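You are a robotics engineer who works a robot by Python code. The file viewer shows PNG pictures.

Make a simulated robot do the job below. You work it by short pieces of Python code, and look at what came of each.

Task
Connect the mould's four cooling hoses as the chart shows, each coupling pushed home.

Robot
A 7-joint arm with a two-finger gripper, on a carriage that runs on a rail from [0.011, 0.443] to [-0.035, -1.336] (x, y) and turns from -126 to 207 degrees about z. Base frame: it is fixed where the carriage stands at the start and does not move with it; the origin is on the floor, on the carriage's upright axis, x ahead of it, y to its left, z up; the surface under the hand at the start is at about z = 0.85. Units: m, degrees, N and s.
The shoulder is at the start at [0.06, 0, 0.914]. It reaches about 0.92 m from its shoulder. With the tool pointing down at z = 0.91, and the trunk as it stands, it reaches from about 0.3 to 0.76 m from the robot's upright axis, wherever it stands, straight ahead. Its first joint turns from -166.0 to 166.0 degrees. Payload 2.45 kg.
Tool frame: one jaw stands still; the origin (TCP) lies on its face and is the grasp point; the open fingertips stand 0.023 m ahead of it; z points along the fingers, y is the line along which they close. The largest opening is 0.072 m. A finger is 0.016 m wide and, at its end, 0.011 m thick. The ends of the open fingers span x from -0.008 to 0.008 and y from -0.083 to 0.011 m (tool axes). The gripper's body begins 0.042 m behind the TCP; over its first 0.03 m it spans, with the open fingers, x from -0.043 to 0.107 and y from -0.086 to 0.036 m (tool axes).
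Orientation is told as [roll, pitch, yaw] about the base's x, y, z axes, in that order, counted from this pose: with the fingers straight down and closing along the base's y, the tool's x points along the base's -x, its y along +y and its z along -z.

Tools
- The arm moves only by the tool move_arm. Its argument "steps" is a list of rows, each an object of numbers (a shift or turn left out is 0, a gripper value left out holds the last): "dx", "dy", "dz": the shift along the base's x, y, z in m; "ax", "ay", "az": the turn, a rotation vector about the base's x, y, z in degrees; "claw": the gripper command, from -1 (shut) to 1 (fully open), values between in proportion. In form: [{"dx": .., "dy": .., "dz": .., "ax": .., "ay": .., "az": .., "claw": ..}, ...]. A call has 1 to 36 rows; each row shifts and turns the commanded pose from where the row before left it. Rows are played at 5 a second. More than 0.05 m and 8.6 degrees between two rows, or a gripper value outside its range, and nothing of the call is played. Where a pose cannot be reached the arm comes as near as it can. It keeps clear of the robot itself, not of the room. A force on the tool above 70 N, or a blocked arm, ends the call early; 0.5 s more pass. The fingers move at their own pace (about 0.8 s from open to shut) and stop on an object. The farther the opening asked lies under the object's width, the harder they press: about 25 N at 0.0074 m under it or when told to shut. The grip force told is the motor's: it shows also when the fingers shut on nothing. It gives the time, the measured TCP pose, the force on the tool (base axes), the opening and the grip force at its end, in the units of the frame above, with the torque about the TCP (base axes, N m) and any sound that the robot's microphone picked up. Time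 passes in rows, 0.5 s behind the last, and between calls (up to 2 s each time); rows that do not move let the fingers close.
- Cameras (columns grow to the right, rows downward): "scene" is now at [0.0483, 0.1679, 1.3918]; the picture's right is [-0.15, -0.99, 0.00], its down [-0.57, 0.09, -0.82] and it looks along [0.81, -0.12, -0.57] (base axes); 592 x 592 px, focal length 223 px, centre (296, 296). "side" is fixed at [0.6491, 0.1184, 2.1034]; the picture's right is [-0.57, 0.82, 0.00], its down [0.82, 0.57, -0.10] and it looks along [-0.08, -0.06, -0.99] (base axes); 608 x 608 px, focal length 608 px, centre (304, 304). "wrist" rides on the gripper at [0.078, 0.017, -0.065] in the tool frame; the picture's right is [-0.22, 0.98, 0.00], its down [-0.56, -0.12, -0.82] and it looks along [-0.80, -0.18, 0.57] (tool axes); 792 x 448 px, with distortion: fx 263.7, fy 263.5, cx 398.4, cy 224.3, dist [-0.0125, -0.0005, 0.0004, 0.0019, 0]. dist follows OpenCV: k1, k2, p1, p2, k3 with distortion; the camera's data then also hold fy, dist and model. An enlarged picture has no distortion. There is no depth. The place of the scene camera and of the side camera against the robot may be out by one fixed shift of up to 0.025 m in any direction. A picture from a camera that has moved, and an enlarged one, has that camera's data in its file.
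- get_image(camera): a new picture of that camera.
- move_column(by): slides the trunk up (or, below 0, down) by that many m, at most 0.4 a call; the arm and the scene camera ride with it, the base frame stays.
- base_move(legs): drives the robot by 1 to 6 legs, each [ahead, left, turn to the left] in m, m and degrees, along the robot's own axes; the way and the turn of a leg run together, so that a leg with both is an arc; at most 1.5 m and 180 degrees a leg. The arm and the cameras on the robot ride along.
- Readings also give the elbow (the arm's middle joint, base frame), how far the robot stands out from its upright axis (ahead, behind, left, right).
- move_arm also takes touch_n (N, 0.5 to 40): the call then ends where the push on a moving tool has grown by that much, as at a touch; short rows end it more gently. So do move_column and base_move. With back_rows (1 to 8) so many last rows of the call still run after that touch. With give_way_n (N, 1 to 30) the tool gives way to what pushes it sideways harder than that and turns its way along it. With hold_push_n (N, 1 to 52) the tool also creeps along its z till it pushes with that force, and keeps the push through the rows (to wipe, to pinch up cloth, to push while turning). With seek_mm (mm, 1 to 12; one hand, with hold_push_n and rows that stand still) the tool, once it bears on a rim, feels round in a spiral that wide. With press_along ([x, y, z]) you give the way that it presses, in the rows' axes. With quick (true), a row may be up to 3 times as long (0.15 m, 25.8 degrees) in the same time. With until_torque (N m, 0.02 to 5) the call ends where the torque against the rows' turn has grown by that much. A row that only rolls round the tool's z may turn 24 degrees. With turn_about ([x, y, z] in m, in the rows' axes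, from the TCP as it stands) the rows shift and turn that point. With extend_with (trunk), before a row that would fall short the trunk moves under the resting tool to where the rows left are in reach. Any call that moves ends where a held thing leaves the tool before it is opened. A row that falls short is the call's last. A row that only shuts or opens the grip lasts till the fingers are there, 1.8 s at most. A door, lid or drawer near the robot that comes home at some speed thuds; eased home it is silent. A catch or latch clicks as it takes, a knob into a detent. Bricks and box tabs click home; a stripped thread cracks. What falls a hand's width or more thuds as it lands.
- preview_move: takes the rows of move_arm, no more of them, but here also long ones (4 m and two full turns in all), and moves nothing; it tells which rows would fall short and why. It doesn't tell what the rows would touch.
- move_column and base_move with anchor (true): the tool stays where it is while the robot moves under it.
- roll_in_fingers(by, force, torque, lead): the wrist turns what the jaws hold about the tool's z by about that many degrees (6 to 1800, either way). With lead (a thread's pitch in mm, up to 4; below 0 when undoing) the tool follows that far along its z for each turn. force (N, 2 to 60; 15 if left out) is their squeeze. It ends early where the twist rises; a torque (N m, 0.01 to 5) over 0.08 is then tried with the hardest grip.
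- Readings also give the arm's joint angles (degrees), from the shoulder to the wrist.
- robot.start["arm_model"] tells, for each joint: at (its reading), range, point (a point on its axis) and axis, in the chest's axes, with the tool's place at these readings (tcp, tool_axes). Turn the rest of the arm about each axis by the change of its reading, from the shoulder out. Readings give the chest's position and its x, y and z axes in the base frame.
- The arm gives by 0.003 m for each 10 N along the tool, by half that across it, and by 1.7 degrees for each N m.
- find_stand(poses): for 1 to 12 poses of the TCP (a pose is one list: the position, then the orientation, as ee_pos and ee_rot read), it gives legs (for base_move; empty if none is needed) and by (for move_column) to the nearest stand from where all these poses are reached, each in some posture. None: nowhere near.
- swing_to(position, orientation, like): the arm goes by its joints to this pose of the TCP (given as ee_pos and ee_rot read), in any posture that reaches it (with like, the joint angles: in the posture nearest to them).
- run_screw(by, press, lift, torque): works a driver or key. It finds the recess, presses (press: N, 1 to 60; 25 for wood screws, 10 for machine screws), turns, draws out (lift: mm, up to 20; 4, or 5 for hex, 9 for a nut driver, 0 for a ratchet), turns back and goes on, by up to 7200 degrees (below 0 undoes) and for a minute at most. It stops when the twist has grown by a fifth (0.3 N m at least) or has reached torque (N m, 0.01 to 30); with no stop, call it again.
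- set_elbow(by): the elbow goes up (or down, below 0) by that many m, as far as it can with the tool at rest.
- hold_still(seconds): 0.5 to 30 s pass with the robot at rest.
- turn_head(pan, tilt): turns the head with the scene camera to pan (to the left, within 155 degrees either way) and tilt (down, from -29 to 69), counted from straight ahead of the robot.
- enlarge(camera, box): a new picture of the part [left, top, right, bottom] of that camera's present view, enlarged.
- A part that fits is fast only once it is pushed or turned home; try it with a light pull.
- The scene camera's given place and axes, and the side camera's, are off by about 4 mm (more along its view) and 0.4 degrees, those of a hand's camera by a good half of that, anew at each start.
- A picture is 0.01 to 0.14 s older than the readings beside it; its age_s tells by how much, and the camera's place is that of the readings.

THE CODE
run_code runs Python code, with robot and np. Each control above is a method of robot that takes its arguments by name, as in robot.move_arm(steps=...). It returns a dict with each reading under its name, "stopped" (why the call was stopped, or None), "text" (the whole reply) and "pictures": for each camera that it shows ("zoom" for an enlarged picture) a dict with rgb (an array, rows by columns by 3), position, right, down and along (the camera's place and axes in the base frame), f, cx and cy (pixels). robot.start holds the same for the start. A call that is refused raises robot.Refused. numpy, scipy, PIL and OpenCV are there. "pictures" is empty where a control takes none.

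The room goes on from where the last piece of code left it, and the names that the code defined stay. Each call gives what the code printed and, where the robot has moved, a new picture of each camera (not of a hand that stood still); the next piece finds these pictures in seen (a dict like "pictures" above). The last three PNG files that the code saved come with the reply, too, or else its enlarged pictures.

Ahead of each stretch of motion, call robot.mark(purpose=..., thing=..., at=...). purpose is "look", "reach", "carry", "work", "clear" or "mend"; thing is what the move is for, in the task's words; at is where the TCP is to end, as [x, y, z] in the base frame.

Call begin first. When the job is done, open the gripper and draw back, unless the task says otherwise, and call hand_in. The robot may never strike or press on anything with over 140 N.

Request:
begin()

```text
The code runs in /workdir/runs/start0.
time_s: 0.0
ee_pos: [0.3669, -0.1628, 1.3038]
ee_rot: [0.0, 0.0, 0.0]
wrist_force: [0.0, 0.4, -0.1]
moment: [-0.02, 0.0, -0.01]
opening: 0.0716
gripper_force: 0.1
joint angles: [22.5, 4.3, -6.1, 61.1, -63.6, 152.7, -92.4]
elbow: [0.1217, -0.0323, 1.3147]
trunk travel left (down, up): [-0.397, 0.193]
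robot x, y, heading: [-0.0006, -0.0002, 0.1]
stands out: [0.421, 0.228, 0.656, 1.549]
chest position: [0.0006, 0.0001, 0.9135]
chest axes: [[1.0, 0.0, 0.0], [0.0, 1.0, 0.0], [0.0, 0.0, 1.0]]
head pan, tilt: [-8.7, 35.0]
at 0 s; pictures: scene, wrist, side
```

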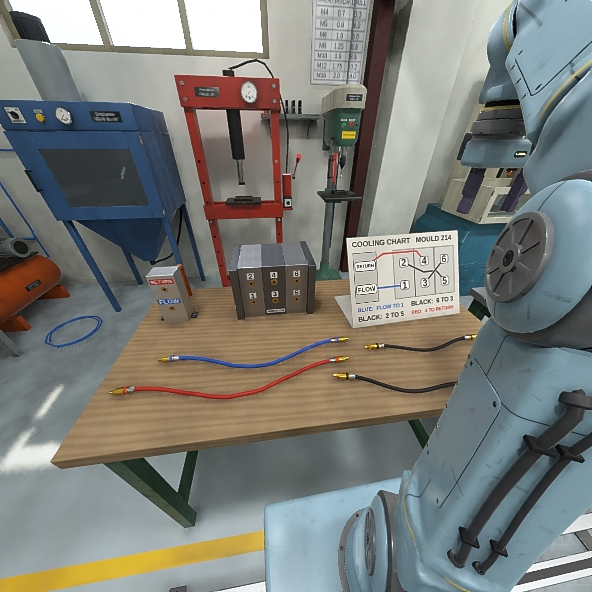

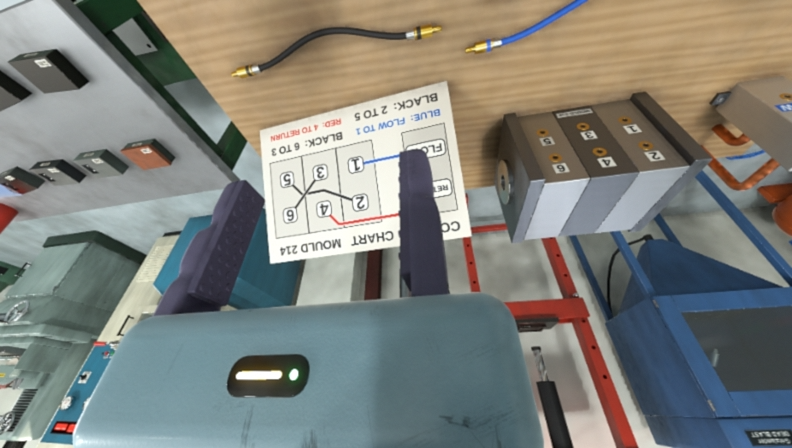

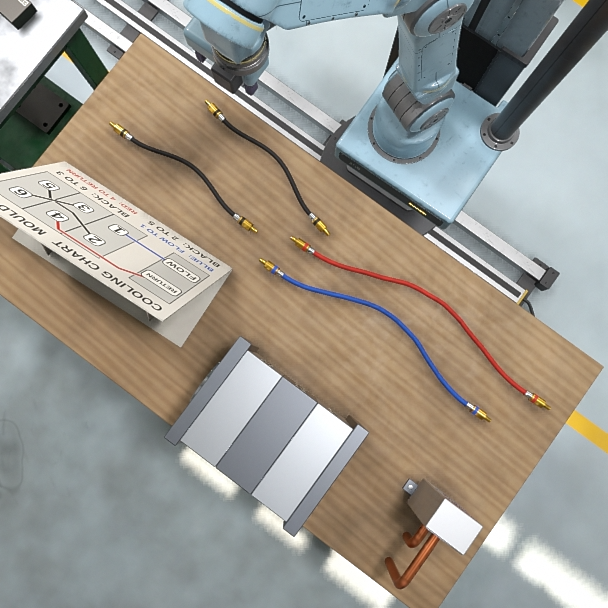

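```python
from PIL import Image
import cv2, json
print(robot.start.keys())
print(robot.start['arm_model'])
for k,v in robot.start['pictures'].items():
    print(k,{a:b for a,b in v.items() if a!='rgb'})
def save(p,name):
    Image.fromarray(p['rgb'] if isinstance(p,dict) else p).save(name)
Z={}
for n,box in dict(chart=[335,220,470,335],mould=[222,232,322,332],man=[130,255,210,335]).items():
    r=robot.enlarge(camera='scene',box=box); Z[n]=r['pictures']['zoom']; save(Z[n],n+'.png')
    print({a:b for a,b in Z[n].items() if a!='rgb'},Z[n]['rgb'].shape)
```

```text
dict_keys(['stopped', 'text', 'time_s', 'ee_pos', 'ee_rot', 'wrist_force', 'moment', 'opening', 'gripper_force', 'joint angles', 'elbow', 'trunk travel left (down, up)', 'robot x, y, heading', 'stands out', 'chest position', 'chest axes', 'head pan, tilt', 'pictures', 'arm_model'])
{'at': [22.53, 4.35, -6.07, 61.07, -63.57, 152.69, -92.45], 'range': [[-164.0, 164.0], [-84.0, 118.0], [-147.0, 147.0], [2.0, 147.0], [-164.0, 164.0], [-164.0, 164.0], [-172.0, 172.0]], 'point': [[0.06, 0.0, -0.1684], [0.06, 0.0, 0.0], [0.0685, -0.0035, 0.1214], [0.1219, -0.0301, 0.4018], [0.191, -0.067, 0.4798], [0.3674, -0.1622, 0.5716], [0.3674, -0.1622, 0.5016]], 'axis': [[0.0, 0.0, -1.0], [0.3832, 0.9237, 0.0], [0.07, -0.029, 0.9971], [0.4784, 0.8781, -0.008], [0.8, -0.432, 0.4164], [0.8653, -0.0371, -0.4998], [0.0004, 0.0001, -1.0]], 'slides': [False, False, False, False, False, False, False], 'tcp': [0.3674, -0.1622, 0.39], 'tool_axes': [[-1.0, 0.0002, -0.0004], [0.0002, 1.0, 0.0001], [0.0004, 0.0001, -1.0]]}
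scene {'position': array([0.0483, 0.1679, 1.3918]), 'right': array([-0.1521, -0.9884,  0.    ]), 'down': array([-0.5672,  0.0873, -0.819 ]), 'along': array([ 0.8094, -0.1245, -0.5738]), 'f': 222.7, 'cx': 296.0, 'cy': 296.0, 'age_s': 0.03}
wrist {'position': array([ 0.29  , -0.1439,  1.3684]), 'right': array([2.198e-01, 9.756e-01, 6.000e-04]), 'down': array([ 0.5594, -0.1265,  0.8192]), 'along': array([ 0.7992, -0.1797, -0.5736]), 'f': 263.7, 'cx': 398.4, 'cy': 224.3, 'fy': 263.5, 'dist': array([-0.0125, -0.0005,  0.0004,  0.0019,  0.    ]), 'model': 'radial', 'age_s': 0.054}
side {'position': array([0.6491, 0.1184, 2.1034]), 'right': array([-0.5722,  0.8201,  0.    ]), 'down': array([ 0.8158,  0.5692, -0.1023]), 'along': array([-0.0839, -0.0585, -0.9948]), 'f': 608.3, 'cx': 304.0, 'cy': 304.0, 'age_s': 0.035}
{'position': array([0.0483, 0.1679, 1.3918]), 'right': array([-0.1521, -0.9884,  0.    ]), 'down': array([-0.5672,  0.0873, -0.819 ]), 'along': array([ 0.8094, -0.1245, -0.5738]), 'f': 976.7, 'cx': -171.0, 'cy': 377.1, 'age_s': 0.03} (592, 592, 3)
{'position': array([0.0483, 0.1679, 1.3918]), 'right': array([-0.1521, -0.9884,  0.    ]), 'down': array([-0.5672,  0.0873, -0.819 ]), 'along': array([ 0.8094, -0.1245, -0.5738]), 'f': 1318.6, 'cx': 438.1, 'cy': 378.9, 'age_s': 0.03} (592, 592, 3)
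{'position': array([0.0483, 0.1679, 1.3918]), 'right': array([-0.1521, -0.9884,  0.    ]), 'down': array([-0.5672,  0.0873, -0.819 ]), 'along': array([ 0.8094, -0.1245, -0.5738]), 'f': 1648.2, 'cx': 1228.4, 'cy': 303.4, 'age_s': 0.03} (592, 592, 3)
at 0 s; pictures: chart.png, mould.png, man.png
```

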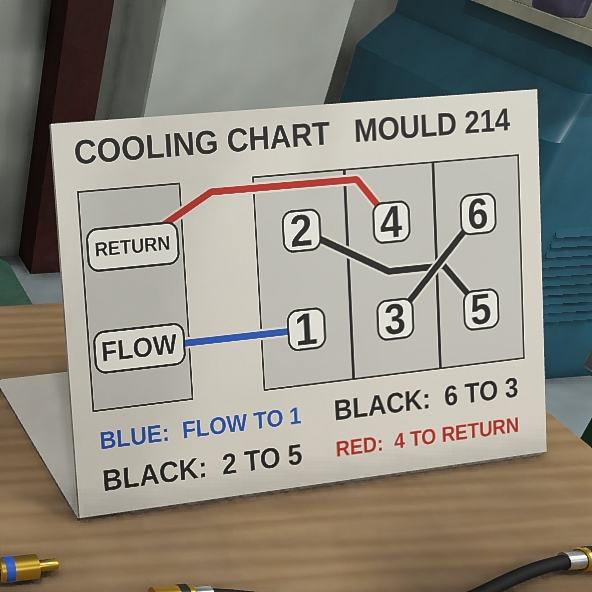

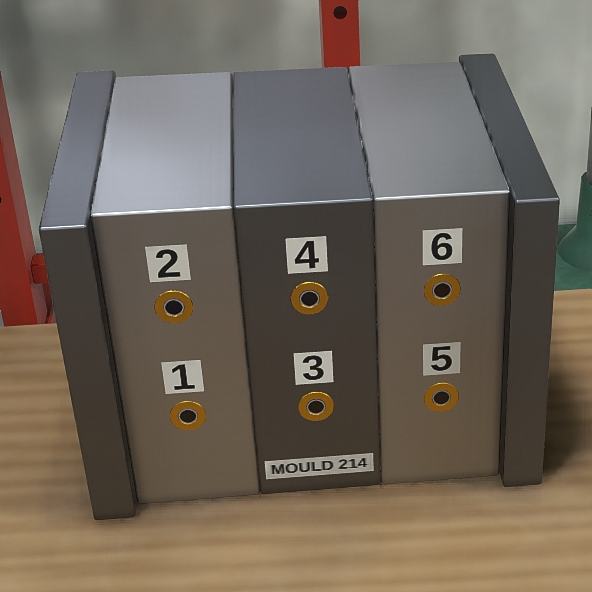

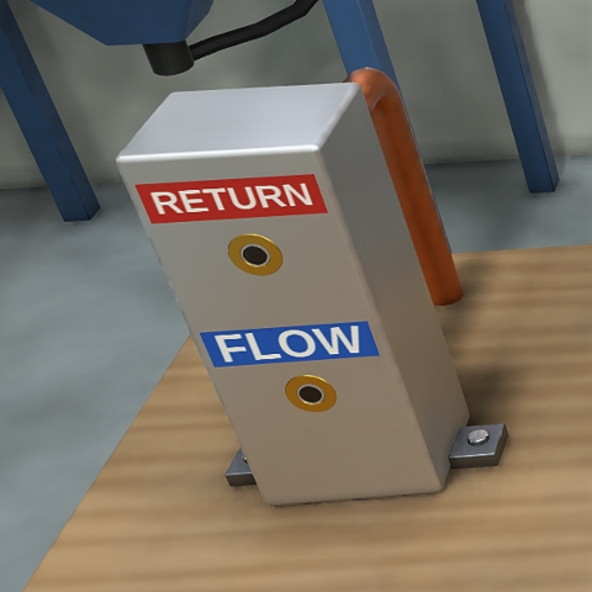

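```python
def zoom(cam,box,name=None):
    r=robot.enlarge(camera=cam,box=[int(round(b)) for b in box]); p=r['pictures']['zoom']
    if name: save(p,name+'.png'); Z[name]=p
    return p
zoom('side',[230,190,335,295],'s_mid')
zoom('wrist',[400,0,520,80],'w_plugs')
zoom('wrist',[490,80,720,250],'w_mould')
for n in ['s_mid','w_plugs','w_mould']: print({a:b for a,b in Z[n].items() if a!='rgb'},Z[n]['rgb'].shape)
```

```text
{'position': array([0.6491, 0.1184, 2.1034]), 'right': array([-0.5722,  0.8201,  0.    ]), 'down': array([ 0.8158,  0.5692, -0.1023]), 'along': array([-0.0839, -0.0585, -0.9948]), 'f': 3522.5, 'cx': 428.5, 'cy': 660.1, 'age_s': 0.035} (608, 608, 3)
{'position': array([ 0.29  , -0.1439,  1.3684]), 'right': array([2.198e-01, 9.756e-01, 6.000e-04]), 'down': array([ 0.5594, -0.1265,  0.8192]), 'along': array([ 0.7992, -0.1797, -0.5736]), 'f': 1435.4, 'cx': 59.1, 'cy': 1236.7, 'age_s': 0.054} (447, 792, 3)
{'position': array([ 0.29  , -0.1439,  1.3684]), 'right': array([2.198e-01, 9.756e-01, 6.000e-04]), 'down': array([ 0.5594, -0.1265,  0.8192]), 'along': array([ 0.7992, -0.1797, -0.5736]), 'f': 679.1, 'cx': -143.6, 'cy': 380.1, 'age_s': 0.054} (447, 792, 3)
at 0 s; pictures: s_mid.png, w_plugs.png, w_mould.png
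```

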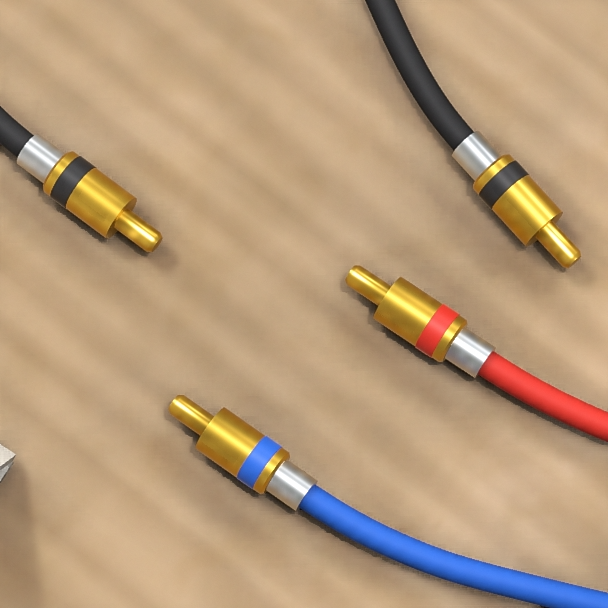

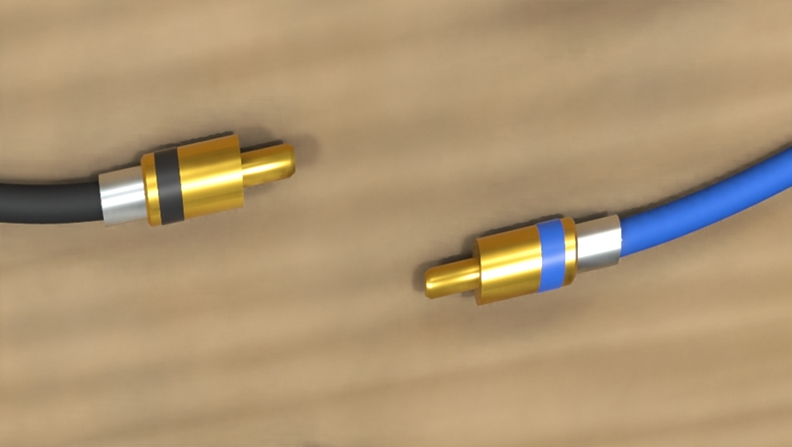

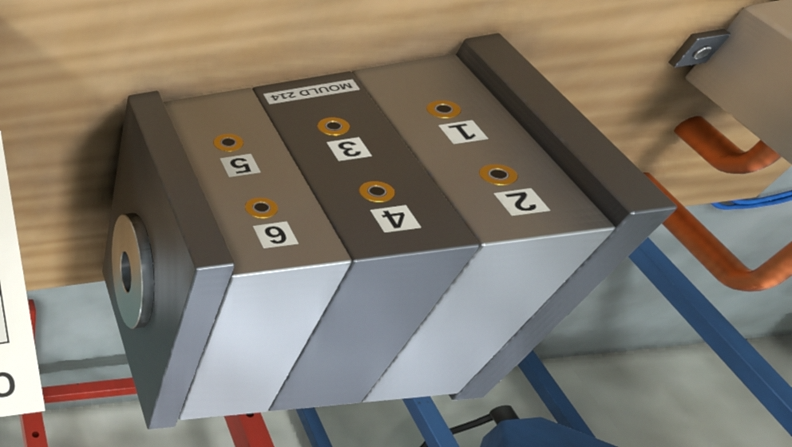

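```python
def ray(p,u,v):
    if 'dist' in p and p.get('dist') is not None:
        K=np.array([[p['f'],0,p['cx']],[0,p.get('fy',p['f']),p['cy']],[0,0,1]])
        x,y=cv2.undistortPoints(np.array([[[u,v]]],float),K,np.array(p['dist'],float))[0,0]
    else:
        x=(u-p['cx'])/p['f']; y=(v-p['cy'])/p.get('fy',p['f'])
    d=p['right']*x+p['down']*y+p['along']
    return np.array(p['position'],float),d/np.linalg.norm(d)
def proj(p,X):
    d=np.array(X,float)-p['position']
    x=d@p['right']/(d@p['along']); y=d@p['down']/(d@p['along'])
    if 'dist' in p and p.get('dist') is not None:
        k1,k2,p1,p2,k3=p['dist']; r2=x*x+y*y; s=1+k1*r2+k2*r2*r2+k3*r2**3
        x,y=x*s+2*p1*x*y+p2*(r2+2*x*x), y*s+p1*(r2+2*y*y)+2*p2*x*y
    return np.array([p['f']*x+p['cx'],p.get('fy',p['f'])*y+p['cy']])
def onz(p,u,v,z):
    o,d=ray(p,u,v); return o+d*(z-o[2])/d[2]
def tri(rays):
    A=np.zeros((3,3));b=np.zeros(3)
    for o,d in rays:
        M=np.eye(3)-np.outer(d,d);A+=M;b+=M@o
    X=np.linalg.solve(A,b)
    return X,[round(float(np.linalg.norm(np.cross(X-o,d))),4) for o,d in rays]
np.set_printoptions(precision=4,suppress=True,linewidth=160)
sc={'1':(187.5,415.5),'2':(173.5,306.5),'3':(315.5,406.5),'4':(309.5,298),'5':(441,397.5),'6':(442,289.5)}
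wr={'1':(443.5,109),'2':(498.5,174),'3':(333.5,126),'4':(377,191),'5':(228.5,142),'6':(261.5,207.5)}
for k in sc:
    print(k,tri([ray(Z['mould'],*sc[k]),ray(Z['w_mould'],*wr[k])]))
print(tri([ray(Z['s_mid'],173,402),ray(Z['w_plugs'],425,283)]))
print(tri([ray(Z['s_mid'],158,245),ray(Z['w_plugs'],295,159)]))
zoom('scene',[320,320,395,395],'c_mid')
zoom('side',[155,325,375,545],'s_mould')
zoom('side',[375,470,500,595],'s_man')
```

```text
1 (array([0.6756, 0.215 , 0.9271]), [0.0087, 0.0087])
2 (array([0.6752, 0.2148, 1.0016]), [0.0088, 0.0088])
3 (array([0.6726, 0.1405, 0.9278]), [0.0085, 0.0085])
4 (array([0.6721, 0.1402, 1.0023]), [0.0086, 0.0086])
5 (array([0.6689, 0.0663, 0.9291]), [0.0083, 0.0083])
6 (array([0.6693, 0.0661, 1.003 ]), [0.0084, 0.0084])
(array([ 0.5167, -0.0785,  0.852 ]), [0.0062, 0.0062])
(array([ 0.4732, -0.1163,  0.8525]), [0.0059, 0.0059])
at 0 s; pictures: c_mid.png, s_mould.png, s_man.png
```

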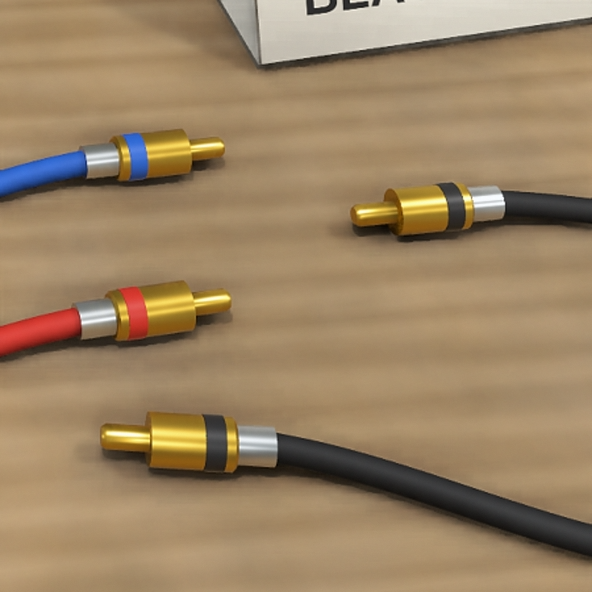

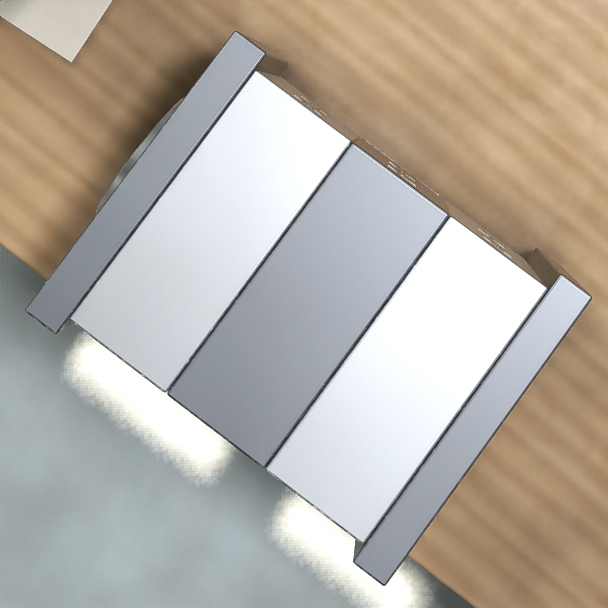

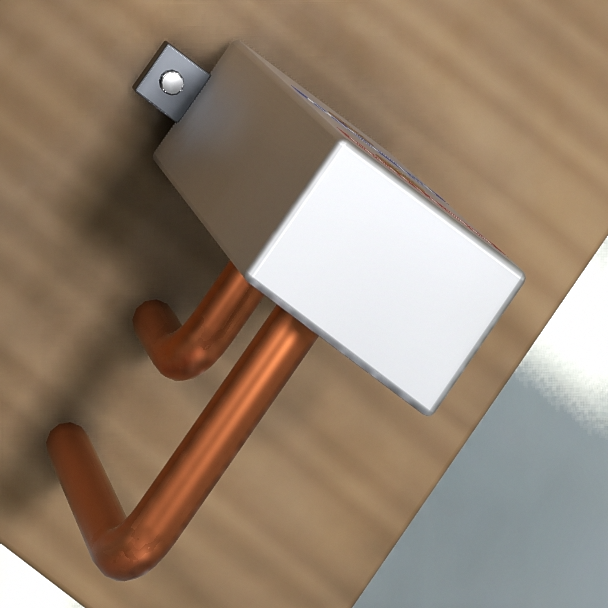

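```python
zoom('side',[100,70,235,205],'s_blk')
zoom('side',[455,355,560,460],'s_left')
zoom('scene',[100,325,200,425],'c_left')
```

```text
at 0 s; pictures: s_blk.png, s_left.png, c_left.png
```

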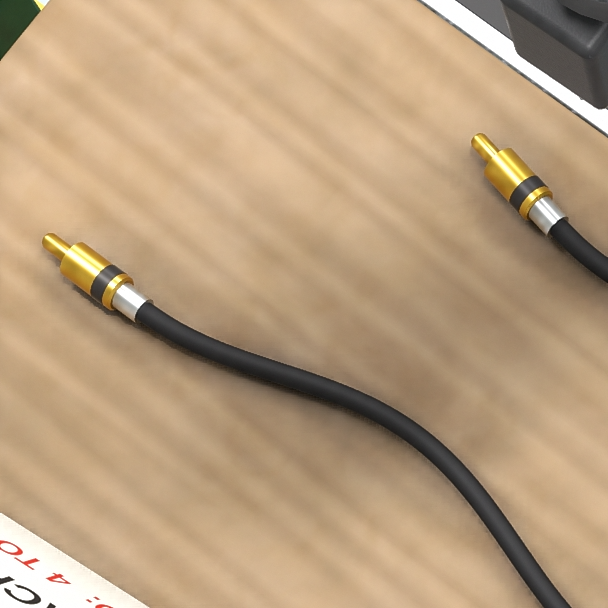

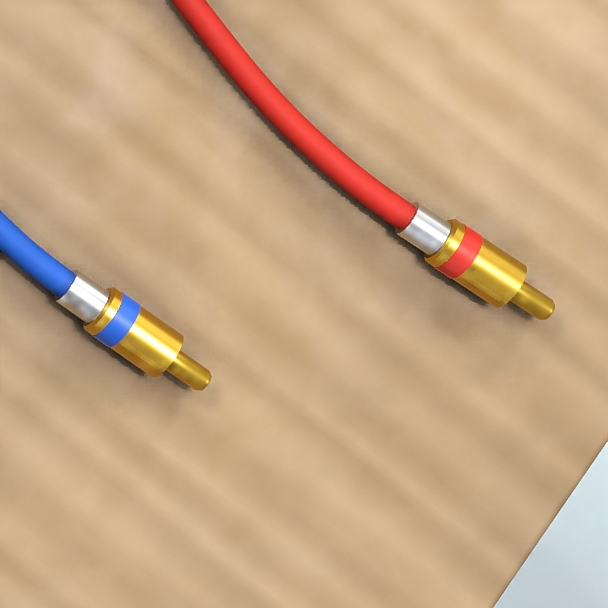

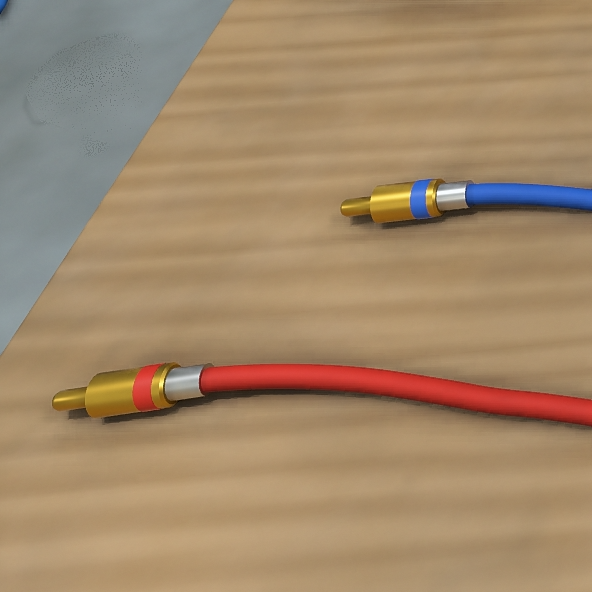

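```python
zoom('wrist',[200,30,320,100],'w_blk')
zoom('wrist',[140,130,480,330],'w_fing')
zoom('side',[170,0,290,120],'s_hand')
```

```text
at 0 s; pictures: w_blk.png, w_fing.png, s_hand.png
```

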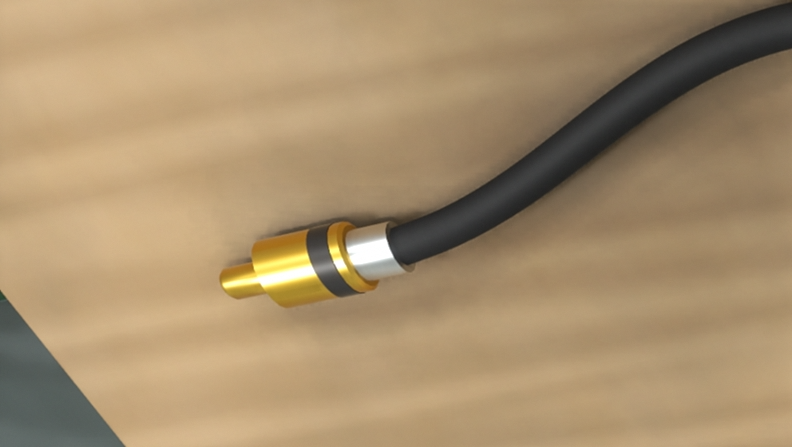

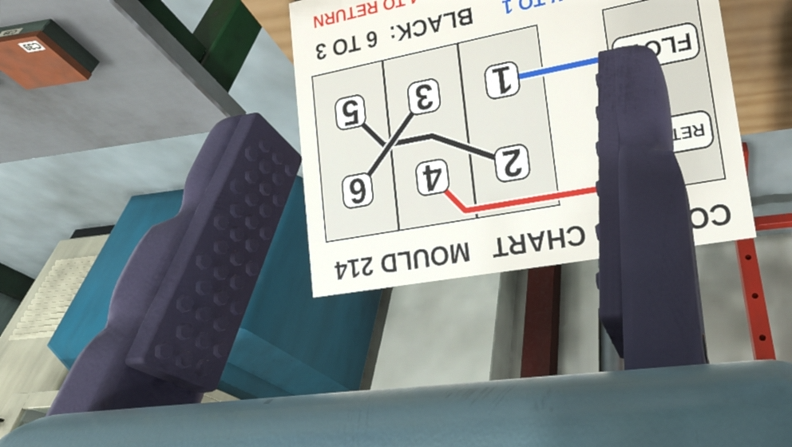

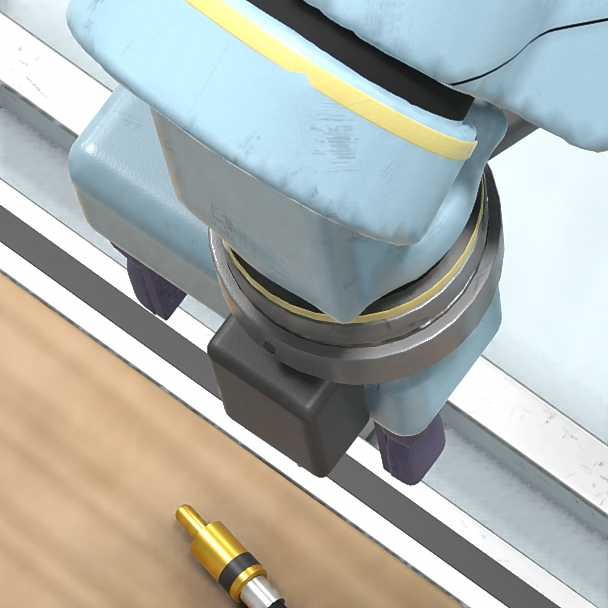

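```python
from scipy.optimize import least_squares
from scipy.spatial.transform import Rotation as Rot
OBS=[]
def ob(cam,pic,d,s=1.5):
    p={a:b for a,b in (Z[pic] if isinstance(pic,str) else pic).items() if a!='rgb'}
    for k,uv in d.items(): OBS.append((cam,p,k,np.array(uv,float),s))
ob('scene','mould',{**sc,'j46f':(373,197),'j24f':(233,207),'j46b':(349,67),'j24b':(231,72),'lpf':(40,229),'rpf':(559,198)})
ob('wrist','w_mould',{**wr,'j46f':(351,262),'j24f':(480,245),'j46b':(271,409),'j24b':(364,402),'lpf':(675,209),'rpf':(197,268),'bolt':(703,53)},1.0)
ob('side','s_mould',{'j46f':(352,142),'j24f':(449,216),'j46b':(167,392),'j24b':(266,468),'lpf':(591,297),'rpf':(236,31)})
ob('scene','man',{'bolt':(478,436),'mfr':(319,150),'mfl':(117,159),'mbr':(358,84),'mbl':(172,93)},2)
ob('side','s_man',{'bolt':(171,82),'mfr':(343,141),'mfl':(524,278),'mbr':(247,277),'mbl':(429,414)},2)
ob('side','s_mid',{'blueRt':(172,401),'farLt':(159,245),'redRt':(349,273),'nearLt':(575,263)},2)
ob('scene','c_mid',{'blueRt':(225,147),'farLt':(351,215),'redRt':(232,300),'nearLt':(101,436)},2)
ob('wrist','w_plugs',{'blueRt':(425,283),'farLt':(295,159)},2)
ob('wrist','w_blk',{'farRt':(223,283)},3)
ob('side','s_blk',{'farRt':(45,238)},2)
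ob('side','s_left',{'blueLt':(208,383),'redLt':(551,312)},2)
ob('scene','c_left',{'blueLt':(341,208),'redLt':(53,402)},2)
CAL={'shift':np.zeros(3),'scene':np.zeros(6),'side':np.zeros(6),'wrist':np.zeros(6)}
def fix(cam,p,cal=None):
    cal=cal or CAL
    R=np.array([p['right'],p['down'],p['along']]).T
    U,_,Vt=np.linalg.svd(R);R=U@Vt
    c=cal[cam]; q=dict(p)
    q['position']=p['position']+R@c[:3]+(cal['shift'] if cam!='wrist' else 0)
    R2=R@Rot.from_rotvec(c[3:]).as_matrix()
    q['right'],q['down'],q['along']=R2.T
    return q
KNOWN={}
def bundle(extra=None,verbose=True):
    global CAL,PT
    names=[k for k in dict.fromkeys(o[2] for o in OBS) if k not in KNOWN and sum(o[2]==k for o in OBS)>1]
    X0=[tri([ray(fix(o[0],o[1]),*o[3]) for o in OBS if o[2]==k])[0] for k in names]
    def un(x):
        return {'shift':x[:3],'scene':x[3:9],'side':x[9:15],'wrist':x[15:21]},{**KNOWN,**dict(zip(names,x[21:].reshape(-1,3)))}
    def res(x):
        cal,P=un(x); r=[]; cache={}
        for cam,p,k,uv,s in OBS:
            if k in P:
                if id(p) not in cache: cache[id(p)]=fix(cam,p,cal)
                r+=list((proj(cache[id(p)],P[k])-uv)/s)
        a=np.radians(.3)
        r+=list(cal['shift']/.015)+list(cal['scene']/[.003,.003,.005,a,a,a])+list(cal['side']/[.003,.003,.005,a,a,a])+list(cal['wrist']/np.array([.003,.003,.004,a,a,a])/.55)
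        if extra: r+=list(extra(P))
        return np.array(r)
    s=least_squares(res,np.r_[CAL['shift'],CAL['scene'],CAL['side'],CAL['wrist'],np.ravel(X0)],x_scale=.003)
    CAL,PT=un(s.x); sd=np.sqrt(np.diag(np.linalg.inv(s.jac.T@s.jac)))
    if verbose:
        print('rms',np.sqrt(np.mean(s.fun**2)),'max',np.abs(s.fun).max());print(CAL); print('sd wrist',sd[15:21])
        for i,k in enumerate(names): print(k,PT[k],sd[21+3*i:24+3*i])
def ex(P):
    t=[P[k][2] for k in ['blueRt','farLt','redRt','nearLt','farRt','blueLt','redLt']]
    r=list((np.array(t)-np.mean(t))/.001)
    for g in (['1','3','5'],['2','4','6'],['j46f','j24f','j46b','j24b'],['mfr','mfl','mbr','mbl']):
        t=np.array([P[k][2] for k in g]); r+=list((t-t.mean())/.0003)
    for a,b in ('12','34','56'): r+=list((P[a]-P[b])[:2]/.0002)
    return r
bundle(ex)
```

```text
rms 0.3991362867396848 max 1.519615475064711
{'shift': array([-0.0058,  0.0007, -0.0145]), 'scene': array([ 0.0009,  0.0005,  0.0007, -0.0007,  0.0044, -0.0002]), 'side': array([ 0.0008,  0.0005, -0.0001,  0.0026,  0.0053, -0.0013]), 'wrist': array([ 0.    ,  0.0002, -0.0001, -0.0007,  0.    , -0.0005])}
sd wrist [0.0016 0.0016 0.0022 0.0022 0.0023 0.002 ]
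1 [0.6747 0.2146 0.9167] [0.0035 0.0031 0.0037]
2 [0.6747 0.2146 0.9915] [0.0035 0.0031 0.0032]
3 [0.6725 0.1401 0.9167] [0.0035 0.0028 0.0037]
4 [0.6725 0.1401 0.9915] [0.0035 0.0028 0.0032]
5 [0.6704 0.0657 0.9167] [0.0035 0.0025 0.0037]
6 [0.6704 0.0657 0.9915] [0.0035 0.0025 0.0032]
j46f [0.6733 0.1022 1.0505] [0.0033 0.0026 0.003 ]
j24f [0.675  0.1768 1.0504] [0.0034 0.0029 0.003 ]
j46b [0.8579 0.098  1.0504] [0.0043 0.0027 0.003 ]
j24b [0.8609 0.1729 1.0505] [0.0043 0.003  0.003 ]
lpf [0.6663 0.2755 1.0503] [0.0034 0.0033 0.003 ]
rpf [0.6576 0.0046 1.0504] [0.0033 0.0022 0.0029]
bolt [0.7103 0.4298 0.8626] [0.0039 0.0043 0.0041]
mfr [0.683  0.4443 1.0393] [0.0036 0.0042 0.0031]
mfl [0.6856 0.5213 1.0394] [0.0037 0.0047 0.0031]
mbr [0.7398 0.4429 1.0394] [0.0039 0.0043 0.0031]
mbl [0.742  0.5194 1.0394] [0.0039 0.0047 0.0031]
blueRt [ 0.5096 -0.0751  0.862 ] [0.0028 0.0021 0.0039]
farLt [ 0.4674 -0.1115  0.8622] [0.0026 0.002  0.0039]
redRt [ 0.4362 -0.0511  0.8619] [0.0026 0.0022 0.0039]
nearLt [0.3877 0.0127 0.8622] [0.0025 0.0023 0.004 ]
farRt [ 0.4534 -0.4992  0.8619] [0.0027 0.0034 0.004 ]
blueLt [0.5123 0.4907 0.8621] [0.0032 0.0046 0.004 ]
redLt [0.4242 0.5748 0.862 ] [0.003  0.0051 0.004 ]
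at 0 s; pictures: none, as the robot has not moved
```

```python
zp=0.862
def P_(cam,pic,uv,z=zp): return onz(fix(cam,Z[pic] if isinstance(pic,str) else pic),*uv,z)
# tip, body front, body rear, ferrule end (axis points)
pl={'blueR':('s_mid',[(172,401),(211,428),(274,472),(308,496)]),
'redR':('s_mid',[(349,273),(388,297),(453,341),(487,363)]),
'farL':('s_mid',[(159,245),(121,219),(58,171),(25,148)]),
'nearL':('s_mid',[(575,263),(544,228),(491,171),(463,141)]),
'blueL':('s_left',[(208,383),(168,356),(104,311),(68,287)]),
'redL':('s_left',[(551,312),(511,285),(445,241),(409,217)]),
'farR':('s_blk',[(45,238),(72,256),(118,291),(143,310)]),
'nearR':('s_blk',[(476,136),(497,160),(536,203),(557,225)])}
for k,(pic,uvs) in pl.items():
    X=np.array([P_('side',pic,uv) for uv in uvs]); d=X[0]-X[3]
    print(k,'centre',(X[1]+X[2])/2,'yaw',round(np.degrees(np.arctan2(d[1],d[0])),1),np.linalg.norm(np.diff(X,axis=0),axis=1))
print('dia body',np.linalg.norm(P_('wrist','w_plugs',(178,146))-P_('wrist','w_plugs',(184,221))),np.linalg.norm(P_('side','s_mid',(225,407))-P_('side','s_mid',(196,448))))
print('pin',np.linalg.norm(P_('side','s_mid',(200,406))-P_('side','s_mid',(187,425))))
S=robot.start['pictures']['side']
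for k,uv in dict(far=[(131.5,139),(145,146.5),(160,152),(175,157),(190,165),(201,175),(211,188),(221,202),(234,215.5)],
   near=[(223.5,120),(235,130),(249,138),(263,146),(276,156),(286,170),(293,186),(301,203),(310,214.5)],
   blue=[(283,276),(300,285),(325,293),(350,298),(375,306),(397,321),(415,343),(430,368),(447,390),(466.5,404.5)],
   red=[(314,252.5),(335,263),(360,273),(390,280),(415,286),(440,301),(460,323),(478,347),(500,372),(525.5,392.5)]).items():
    X=np.array([P_('side',S,q,.858) for q in uv]); print(k,np.linalg.norm(np.diff(X,axis=0),axis=1).sum())
for n,uv in dict(t1=(139,35),t2=(603,369),t3=(435,607),ch1=(232,268),ch2=(66,162),ch3=(181,347)).items(): print(n,P_('side',S,uv,.852))
# manifold ports on its face
nm=np.array([np.cos(np.radians(-1.7)),np.sin(np.radians(-1.7)),0])
def onplane(p,uv,P0,n):
    o,d=ray(p,*uv); return o+d*((P0-o)@n)/(d@n)
for n,uv in dict(RET=(255,255),FLOW=(310.5,394)).items(): print(n,onplane(fix('scene',Z['man']),uv,PT['mfr']-[.001,0,0],nm))
zoom('scene',[262,270,286,294],'port4')
zoom('scene',[440,90,560,230],'c_hand')
```

```text
blueR centre [ 0.5099 -0.0449  0.862 ] yaw -90.2 [0.0168 0.0272 0.0147]
redR centre [ 0.4355 -0.0204  0.862 ] yaw -88.5 [0.0163 0.0279 0.0144]
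farL centre [ 0.4663 -0.1423  0.862 ] yaw 88.7 [0.0165 0.0284 0.0145]
nearL centre [ 0.3804 -0.0169  0.862 ] yaw 76.9 [0.0167 0.0279 0.0147]
blueL centre [0.5124 0.4612 0.862 ] yaw 90.3 [0.0163 0.0265 0.0147]
redL centre [0.4246 0.5449 0.862 ] yaw 90.8 [0.0163 0.0268 0.0147]
farR centre [ 0.4541 -0.4698  0.862 ] yaw -91.7 [0.0154 0.0275 0.0149]
nearR centre [ 0.306 -0.336  0.862] yaw -103.3 [0.0153 0.0278 0.0145]
dia body 0.019455739537095923 0.017806914842180364
pin 0.008167718906276312
far 0.2781920401741059
near 0.27994319527545386
blue 0.4705053654006101
red 0.5282428040045639
t1 [ 0.2602 -0.5704  0.852 ]
t2 [0.2936 0.6234 0.852 ]
t3 [0.8722 0.599  0.852 ]
ch1 [ 0.5563 -0.1131  0.852 ]
ch2 [ 0.5731 -0.5281  0.852 ]
ch3 [ 0.7473 -0.1033  0.852 ]
RET [0.6832 0.4835 0.9908]
FLOW [0.6832 0.4837 0.916 ]
at 0 s; pictures: port4.png, c_hand.png
```

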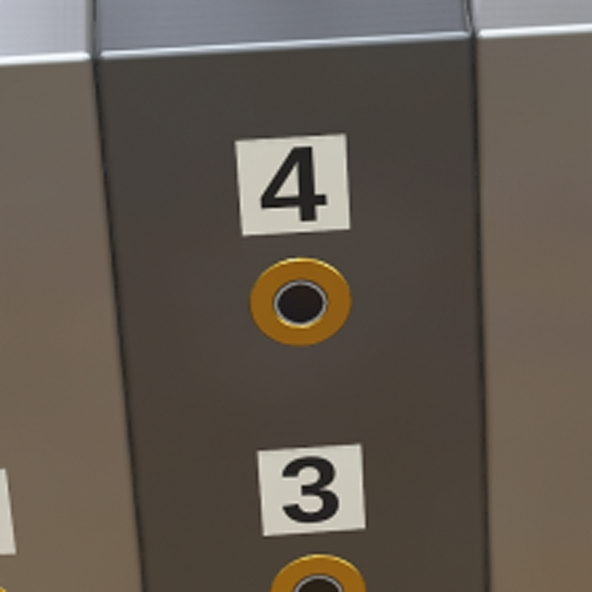

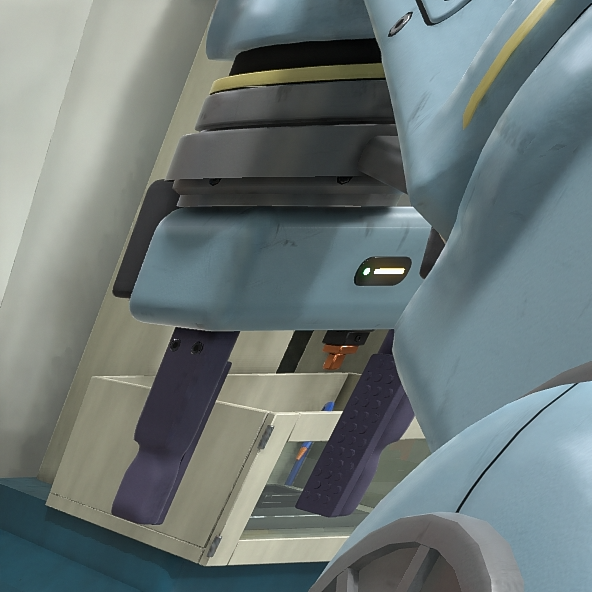

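```python
R0=np.diag([-1.,1,-1])
def Rtool(rpy): return Rot.from_euler('xyz',rpy,degrees=True).as_matrix()@R0
def rpy(R): return Rot.from_matrix(R@R0).as_euler('xyz',degrees=True)
last=robot.start
p0=np.array(last['ee_pos']);Rs=Rtool(last['ee_rot'])
for nme,a,b in [('box corner',(326,477),(114,293)),('fixed tip',(414,486),(112,514))]:
    X,e=tri([ray(fix('side',Z['s_hand']),*a),ray(fix('scene',Z['c_hand']),*b)]); print(nme,Rs.T@(X-p0),e)
for c in [(0.008,0,.023),(-0.008,0,.023),(0.008,.011,.023),(0.008,-.0716,.023),(-0.008,-.0716,.023)]:
    print(c,proj(fix('wrist',Z['w_fing']),p0+Rs@c),proj(fix('scene',Z['c_hand']),p0+Rs@c))
TH=25.
def pose_for(center,yaw,th=TH,fw=0.0115,dn=0.0165):
    # TCP pose for plug centre, plug level, pointing along yaw
    Rz=Rot.from_euler('z',yaw,degrees=True).as_matrix()
    return np.array(center)+Rz@np.array([-fw,0.009,dn]),[0,-th,yaw]
poses=[]
for c,y in [((.51,-.045,.861),-90),((.512,.461,.861),90),((.4246,.545,.861),91),((.466,-.142,.861),89),((.38,-.017,.861),77),((.47,-.19,.861),-105),((.4355,-.02,.861),-88),
            ((.669,.484,.916),-1.7),((.669,.484,.991),-1.7),((.656,.066,.916),-1.7),((.656,.066,.991),-1.7),((.66,.215,.916),-1.7)]:
    p,r=pose_for(c,y); poses.append([float(v) for v in list(p)+r])
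print(robot.find_stand(poses=poses))
AM=robot.start['arm_model']
def fk(q):
    R=np.eye(3);t=np.zeros(3);pts=[]
    for i in range(7):
        pt=np.array(AM['point'][i]); pts.append(R@pt+t)
        Ri=Rot.from_rotvec(np.array(AM['axis'][i])*np.radians(q[i]-AM['at'][i])).as_matrix()
        t=R@(pt-Ri@pt)+t; R=R@Ri
    return R@np.array(AM['tcp'])+t,R@np.array(AM['tool_axes']).T,pts
lo,hi=np.array(AM['range']).T
def ik(p,R,q0,chest):
    f=lambda q:(lambda a:np.r_[(a[0]+chest-p)*1000,Rot.from_matrix(a[1]@R.T).as_rotvec(degrees=True)*3,(q-q0)*.01])(fk(q))
    s=least_squares(f,np.clip(q0,lo+.1,hi-.1),bounds=(lo,hi)); return s.x,np.linalg.norm(s.fun[:6])
for ch in [(0.005,.2,.9135),(0.005,.2,1.03)]:
    print(ch)
    for P in poses:
        az=-np.degrees(np.arctan2(P[1]-ch[1],P[0]-.06))
        q,e=ik(np.array(P[:3]),Rtool(P[3:]),np.array([az,35,0,85,-60,80,-50-P[5]-az]),np.array(ch)); print(np.round(P,2),q.round(0),round(e,1))
```

```text
box corner [-0.042   0.0165 -0.048 ] [0.0003, 0.0003]
fixed tip [-0.0079  0.0122  0.0229] [0.0001, 0.0001]
(0.008, 0, 0.023) [577.9527  45.721 ] [171.8613 524.2969]
(-0.008, 0, 0.023) [596.5211 105.6354] [139.3804 513.1803]
(0.008, 0.011, 0.023) [635.7131  35.1632] [145.7507 525.4654]
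(0.008, -0.0716, 0.023) [247.887  106.0528] [336.8272 516.9144]
(-0.008, -0.0716, 0.023) [296.0895 154.4881] [299.4615 506.3253]
{'stopped': None, 'text': 'legs: [[0.0055, 0.2113, 0.0]]\nby: 0.1', 'legs': [[0.0055, 0.2113, 0.0]], 'by': 0.1, 'pictures': {}}
(0.005, 0.2, 0.9135)
[  0.52  -0.03   0.88   0.   -25.   -90.  ] [ 15.  29.  -5. 108. -46.  46.  84.] 0.0
[  0.5    0.45   0.88   0.   -25.    90.  ] [ -6.  29.  21. 110.  13.  40. -95.] 0.0
[  0.42   0.53   0.88   0.   -25.    91.  ] [-16.  26.  26. 117.  13.  30. -78.] 0.0
[  0.46  -0.15   0.88   0.   -25.    89.  ] [  54.   41.   10.   84.  -14.   87. -165.] 0.0
[  0.37  -0.03   0.88   0.   -25.    77.  ] [  50.   22.    5.  120.    7.   63. -157.] 0.0
[   0.48   -0.18    0.88    0.    -25.   -105.  ] [ 32.  35.  -4.  96. -44.  52.  77.] 0.0
[  0.44  -0.01   0.88   0.   -25.   -88.  ] [ 14.  20.  -6. 124. -51.  39.  92.] 0.0
[  0.66   0.49   0.93   0.   -25.    -1.7 ] [-28.  39.   3.  77. -35.  52.  31.] 0.0
[  0.66   0.49   1.01   0.   -25.    -1.7 ] [-28.  36.   4.  68. -36.  65.  23.] 0.0
[  0.64   0.08   0.93   0.   -25.    -1.7 ] [ 21.  29.  11.  96. -10.  36. -19.] 0.0
[  0.64   0.08   1.01   0.   -25.    -1.7 ] [ 20.  25.   9.  89. -12.  49. -24.] 0.0
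[  0.65   0.22   0.93   0.   -25.    -1.7 ] [  1.  28.   5.  98. -18.  34.   3.] 0.0
(0.005, 0.2, 1.03)
[  0.52  -0.03   0.88   0.   -25.   -90.  ] [  3.  43. -22. 111. -31.  25.  88.] 0.0
[  0.5    0.45   0.88   0.   -25.    90.  ] [  3.  45.  34. 113.  -5.  20. -75.] 0.0
[  0.42   0.53   0.88   0.   -25.    91.  ] [-11.  42.  33. 120.  -8.   9. -54.] 0.0
[  0.46  -0.15   0.88   0.   -25.    89.  ] [  56.   51.   13.   88.  -11.   70. -160.] 0.0
[  0.37  -0.03   0.88   0.   -25.    77.  ] [  62.   38.   20.  124.    6.   40. -147.] 0.0
[   0.48   -0.18    0.88    0.    -25.   -105.  ] [ 26.  46. -13.  99. -38.  34.  87.] 0.0
[  0.44  -0.01   0.88   0.   -25.   -88.  ] [ -8.  41. -35. 127. -11.  10.  76.] 0.0
[  0.66   0.49   0.93   0.   -25.    -1.7 ] [-31.  47.  -3.  83. -31.  35.  40.] 0.0
[  0.66   0.49   1.01   0.   -25.    -1.7 ] [-29.  42.   1.  80. -34.  45.  34.] 0.0
[  0.64   0.08   0.93   0.   -25.    -1.7 ] [ 22.  39.  11. 102. -11.  17. -11.] 0.0
[  0.64   0.08   1.01   0.   -25.    -1.7 ] [ 22.  32.  12.  99. -11.  29. -16.] 0.0
[  0.65   0.22   0.93   0.   -25.    -1.7 ] [ -3.  38.   0. 104. -14.  15.  10.] 0.0
at 0 s; pictures: scene, wrist, side
```

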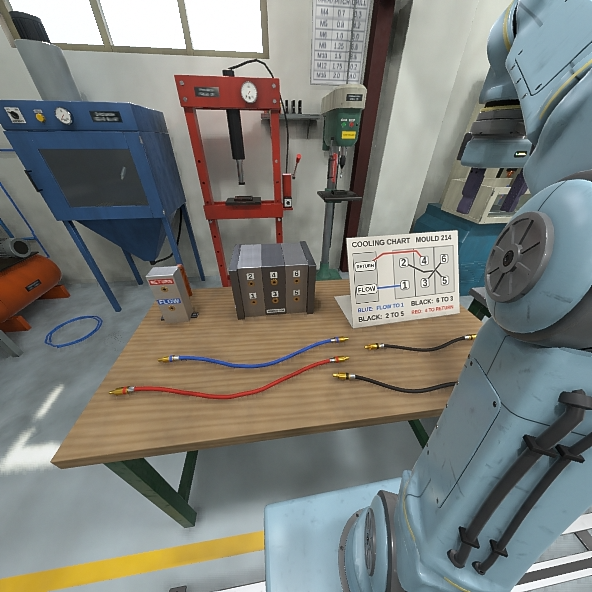

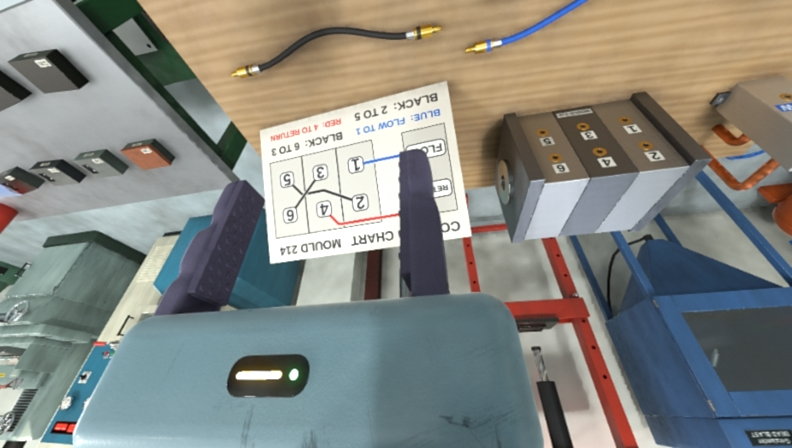

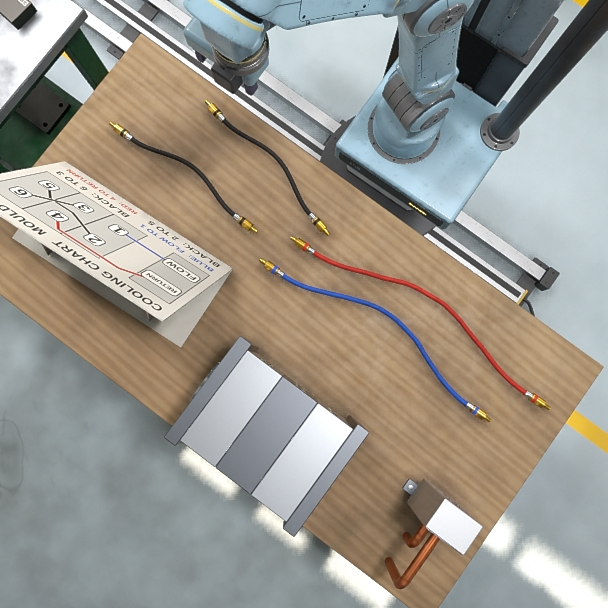

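```python
for ch in [(0.0,.0,.9135),(0.003,.12,.9135)]:
    print(ch)
    for P in poses:
        az=-np.degrees(np.arctan2(P[1]-ch[1],P[0]-.06))
        q,e=ik(np.array(P[:3]),Rtool(P[3:]),np.array([az,35,0,85,-20,60,-P[5]-az]),np.array(ch)); print(np.round(P,2),q.round(0),round(e,1))
for P in poses: print(np.round(P,2),robot.find_stand(poses=[P])['text'].replace('\n',' '))
zoom('wrist',[350,135,482,210],'w_f1')
zoom('wrist',[175,165,307,240],'w_f2')
```

```text
(0.0, 0.0, 0.9135)
[  0.52  -0.03   0.88   0.   -25.   -90.  ] [-12.  27.  -8. 112. -44.  56. 101.] 0.0
[  0.5    0.45   0.88   0.   -25.    90.  ] [-27.  42.  21.  85.  -5.  45. -65.] 0.0
[  0.42   0.53   0.88   0.   -25.    91.  ] [-40.  42.  20.  85.  -7.  41. -52.] 0.0
[  0.46  -0.15   0.88   0.   -25.    89.  ] [  42.   27.   16.  112.    1.   64. -147.] 0.0
[  0.37  -0.03   0.88   0.   -25.    77.  ] [  25.   11.    6.  139.   28.   46. -141.] 0.0
[   0.48   -0.18    0.88    0.    -25.   -105.  ] [  7.  26.  -9. 113. -44.  53.  99.] 0.0
[  0.44  -0.01   0.88   0.   -25.   -88.  ] [-15.  19.  -5. 126. -48.  51. 111.] 0.0
[  0.66   0.49   0.93   0.   -25.    -1.7 ] [-45.  70. -11.  12. -35.  94.  16.] 5.6
[  0.66   0.49   1.01   0.   -25.    -1.7 ] [-45.  65. -10.  12. -37.  96.  14.] 20.7
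[  0.64   0.08   0.93   0.   -25.    -1.7 ] [ -7.  28.   2.  97. -20.  36.   9.] 0.0
[  0.64   0.08   1.01   0.   -25.    -1.7 ] [ -7.  24.   3.  89. -21.  49.   3.] 0.0
[  0.65   0.22   0.93   0.   -25.    -1.7 ] [-25.  34.  -2.  86. -26.  44.  24.] 0.0
(0.003, 0.12, 0.9135)
[  0.52  -0.03   0.88   0.   -25.   -90.  ] [  2.  27. -10. 111. -44.  48.  90.] 0.0
[  0.5    0.45   0.88   0.   -25.    90.  ] [-11.  34.  26. 102.   2.  39. -77.] 0.0
[  0.42   0.53   0.88   0.   -25.    91.  ] [-24.  32.  27. 106.   0.  32. -61.] 0.0
[  0.46  -0.15   0.88   0.   -25.    89.  ] [  52.   35.   15.   98.   -9.   76. -156.] 0.0
[  0.37  -0.03   0.88   0.   -25.    77.  ] [  46.   17.   10.  130.   13.   55. -149.] 0.0
[   0.48   -0.18    0.88    0.    -25.   -105.  ] [ 20.  31. -11. 105. -42.  50.  84.] 0.0
[  0.44  -0.01   0.88   0.   -25.   -88.  ] [  1.  19.  -8. 127. -50.  43. 100.] 0.0
[  0.66   0.49   0.93   0.   -25.    -1.7 ] [-38.  47.  -5.  62. -31.  61.  28.] 0.0
[  0.66   0.49   1.01   0.   -25.    -1.7 ] [-38.  45.  -5.  52. -33.  74.  20.] 0.0
[  0.64   0.08   0.93   0.   -25.    -1.7 ] [ 10.  28.   8.  98. -14.  34.  -7.] 0.0
[  0.64   0.08   1.01   0.   -25.    -1.7 ] [  9.  23.   6.  91. -15.  47. -13.] 0.0
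[  0.65   0.22   0.93   0.   -25.    -1.7 ] [-11.  29.   1.  95. -21.  37.  13.] 0.0
[  0.52  -0.03   0.88   0.   -25.   -90.  ] legs: [] by: 0.0
[  0.5    0.45   0.88   0.   -25.    90.  ] legs: [[0.0005, 0.0194, 0.0]] by: 0.0
[  0.42   0.53   0.88   0.   -25.    91.  ] legs: [[0.0005, 0.0194, 0.0]] by: 0.0
[  0.46  -0.15   0.88   0.   -25.    89.  ] legs: [] by: 0.0
[  0.37  -0.03   0.88   0.   -25.    77.  ] legs: [] by: 0.0
[   0.48   -0.18    0.88    0.    -25.   -105.  ] legs: [] by: 0.0
[  0.44  -0.01   0.88   0.   -25.   -88.  ] legs: [] by: 0.0
[  0.66   0.49   0.93   0.   -25.    -1.7 ] legs: [[0.0061, 0.2345, 0.0]] by: 0.1
[  0.66   0.49   1.01   0.   -25.    -1.7 ] legs: [[0.0071, 0.2746, 0.0]] by: 0.1
[  0.64   0.08   0.93   0.   -25.    -1.7 ] legs: [] by: 0.0
[  0.64   0.08   1.01   0.   -25.    -1.7 ] legs: [] by: 0.0
[  0.65   0.22   0.93   0.   -25.    -1.7 ] legs: [] by: 0.0
at 0 s; pictures: scene, wrist, side, w_f1.png, w_f2.png
```

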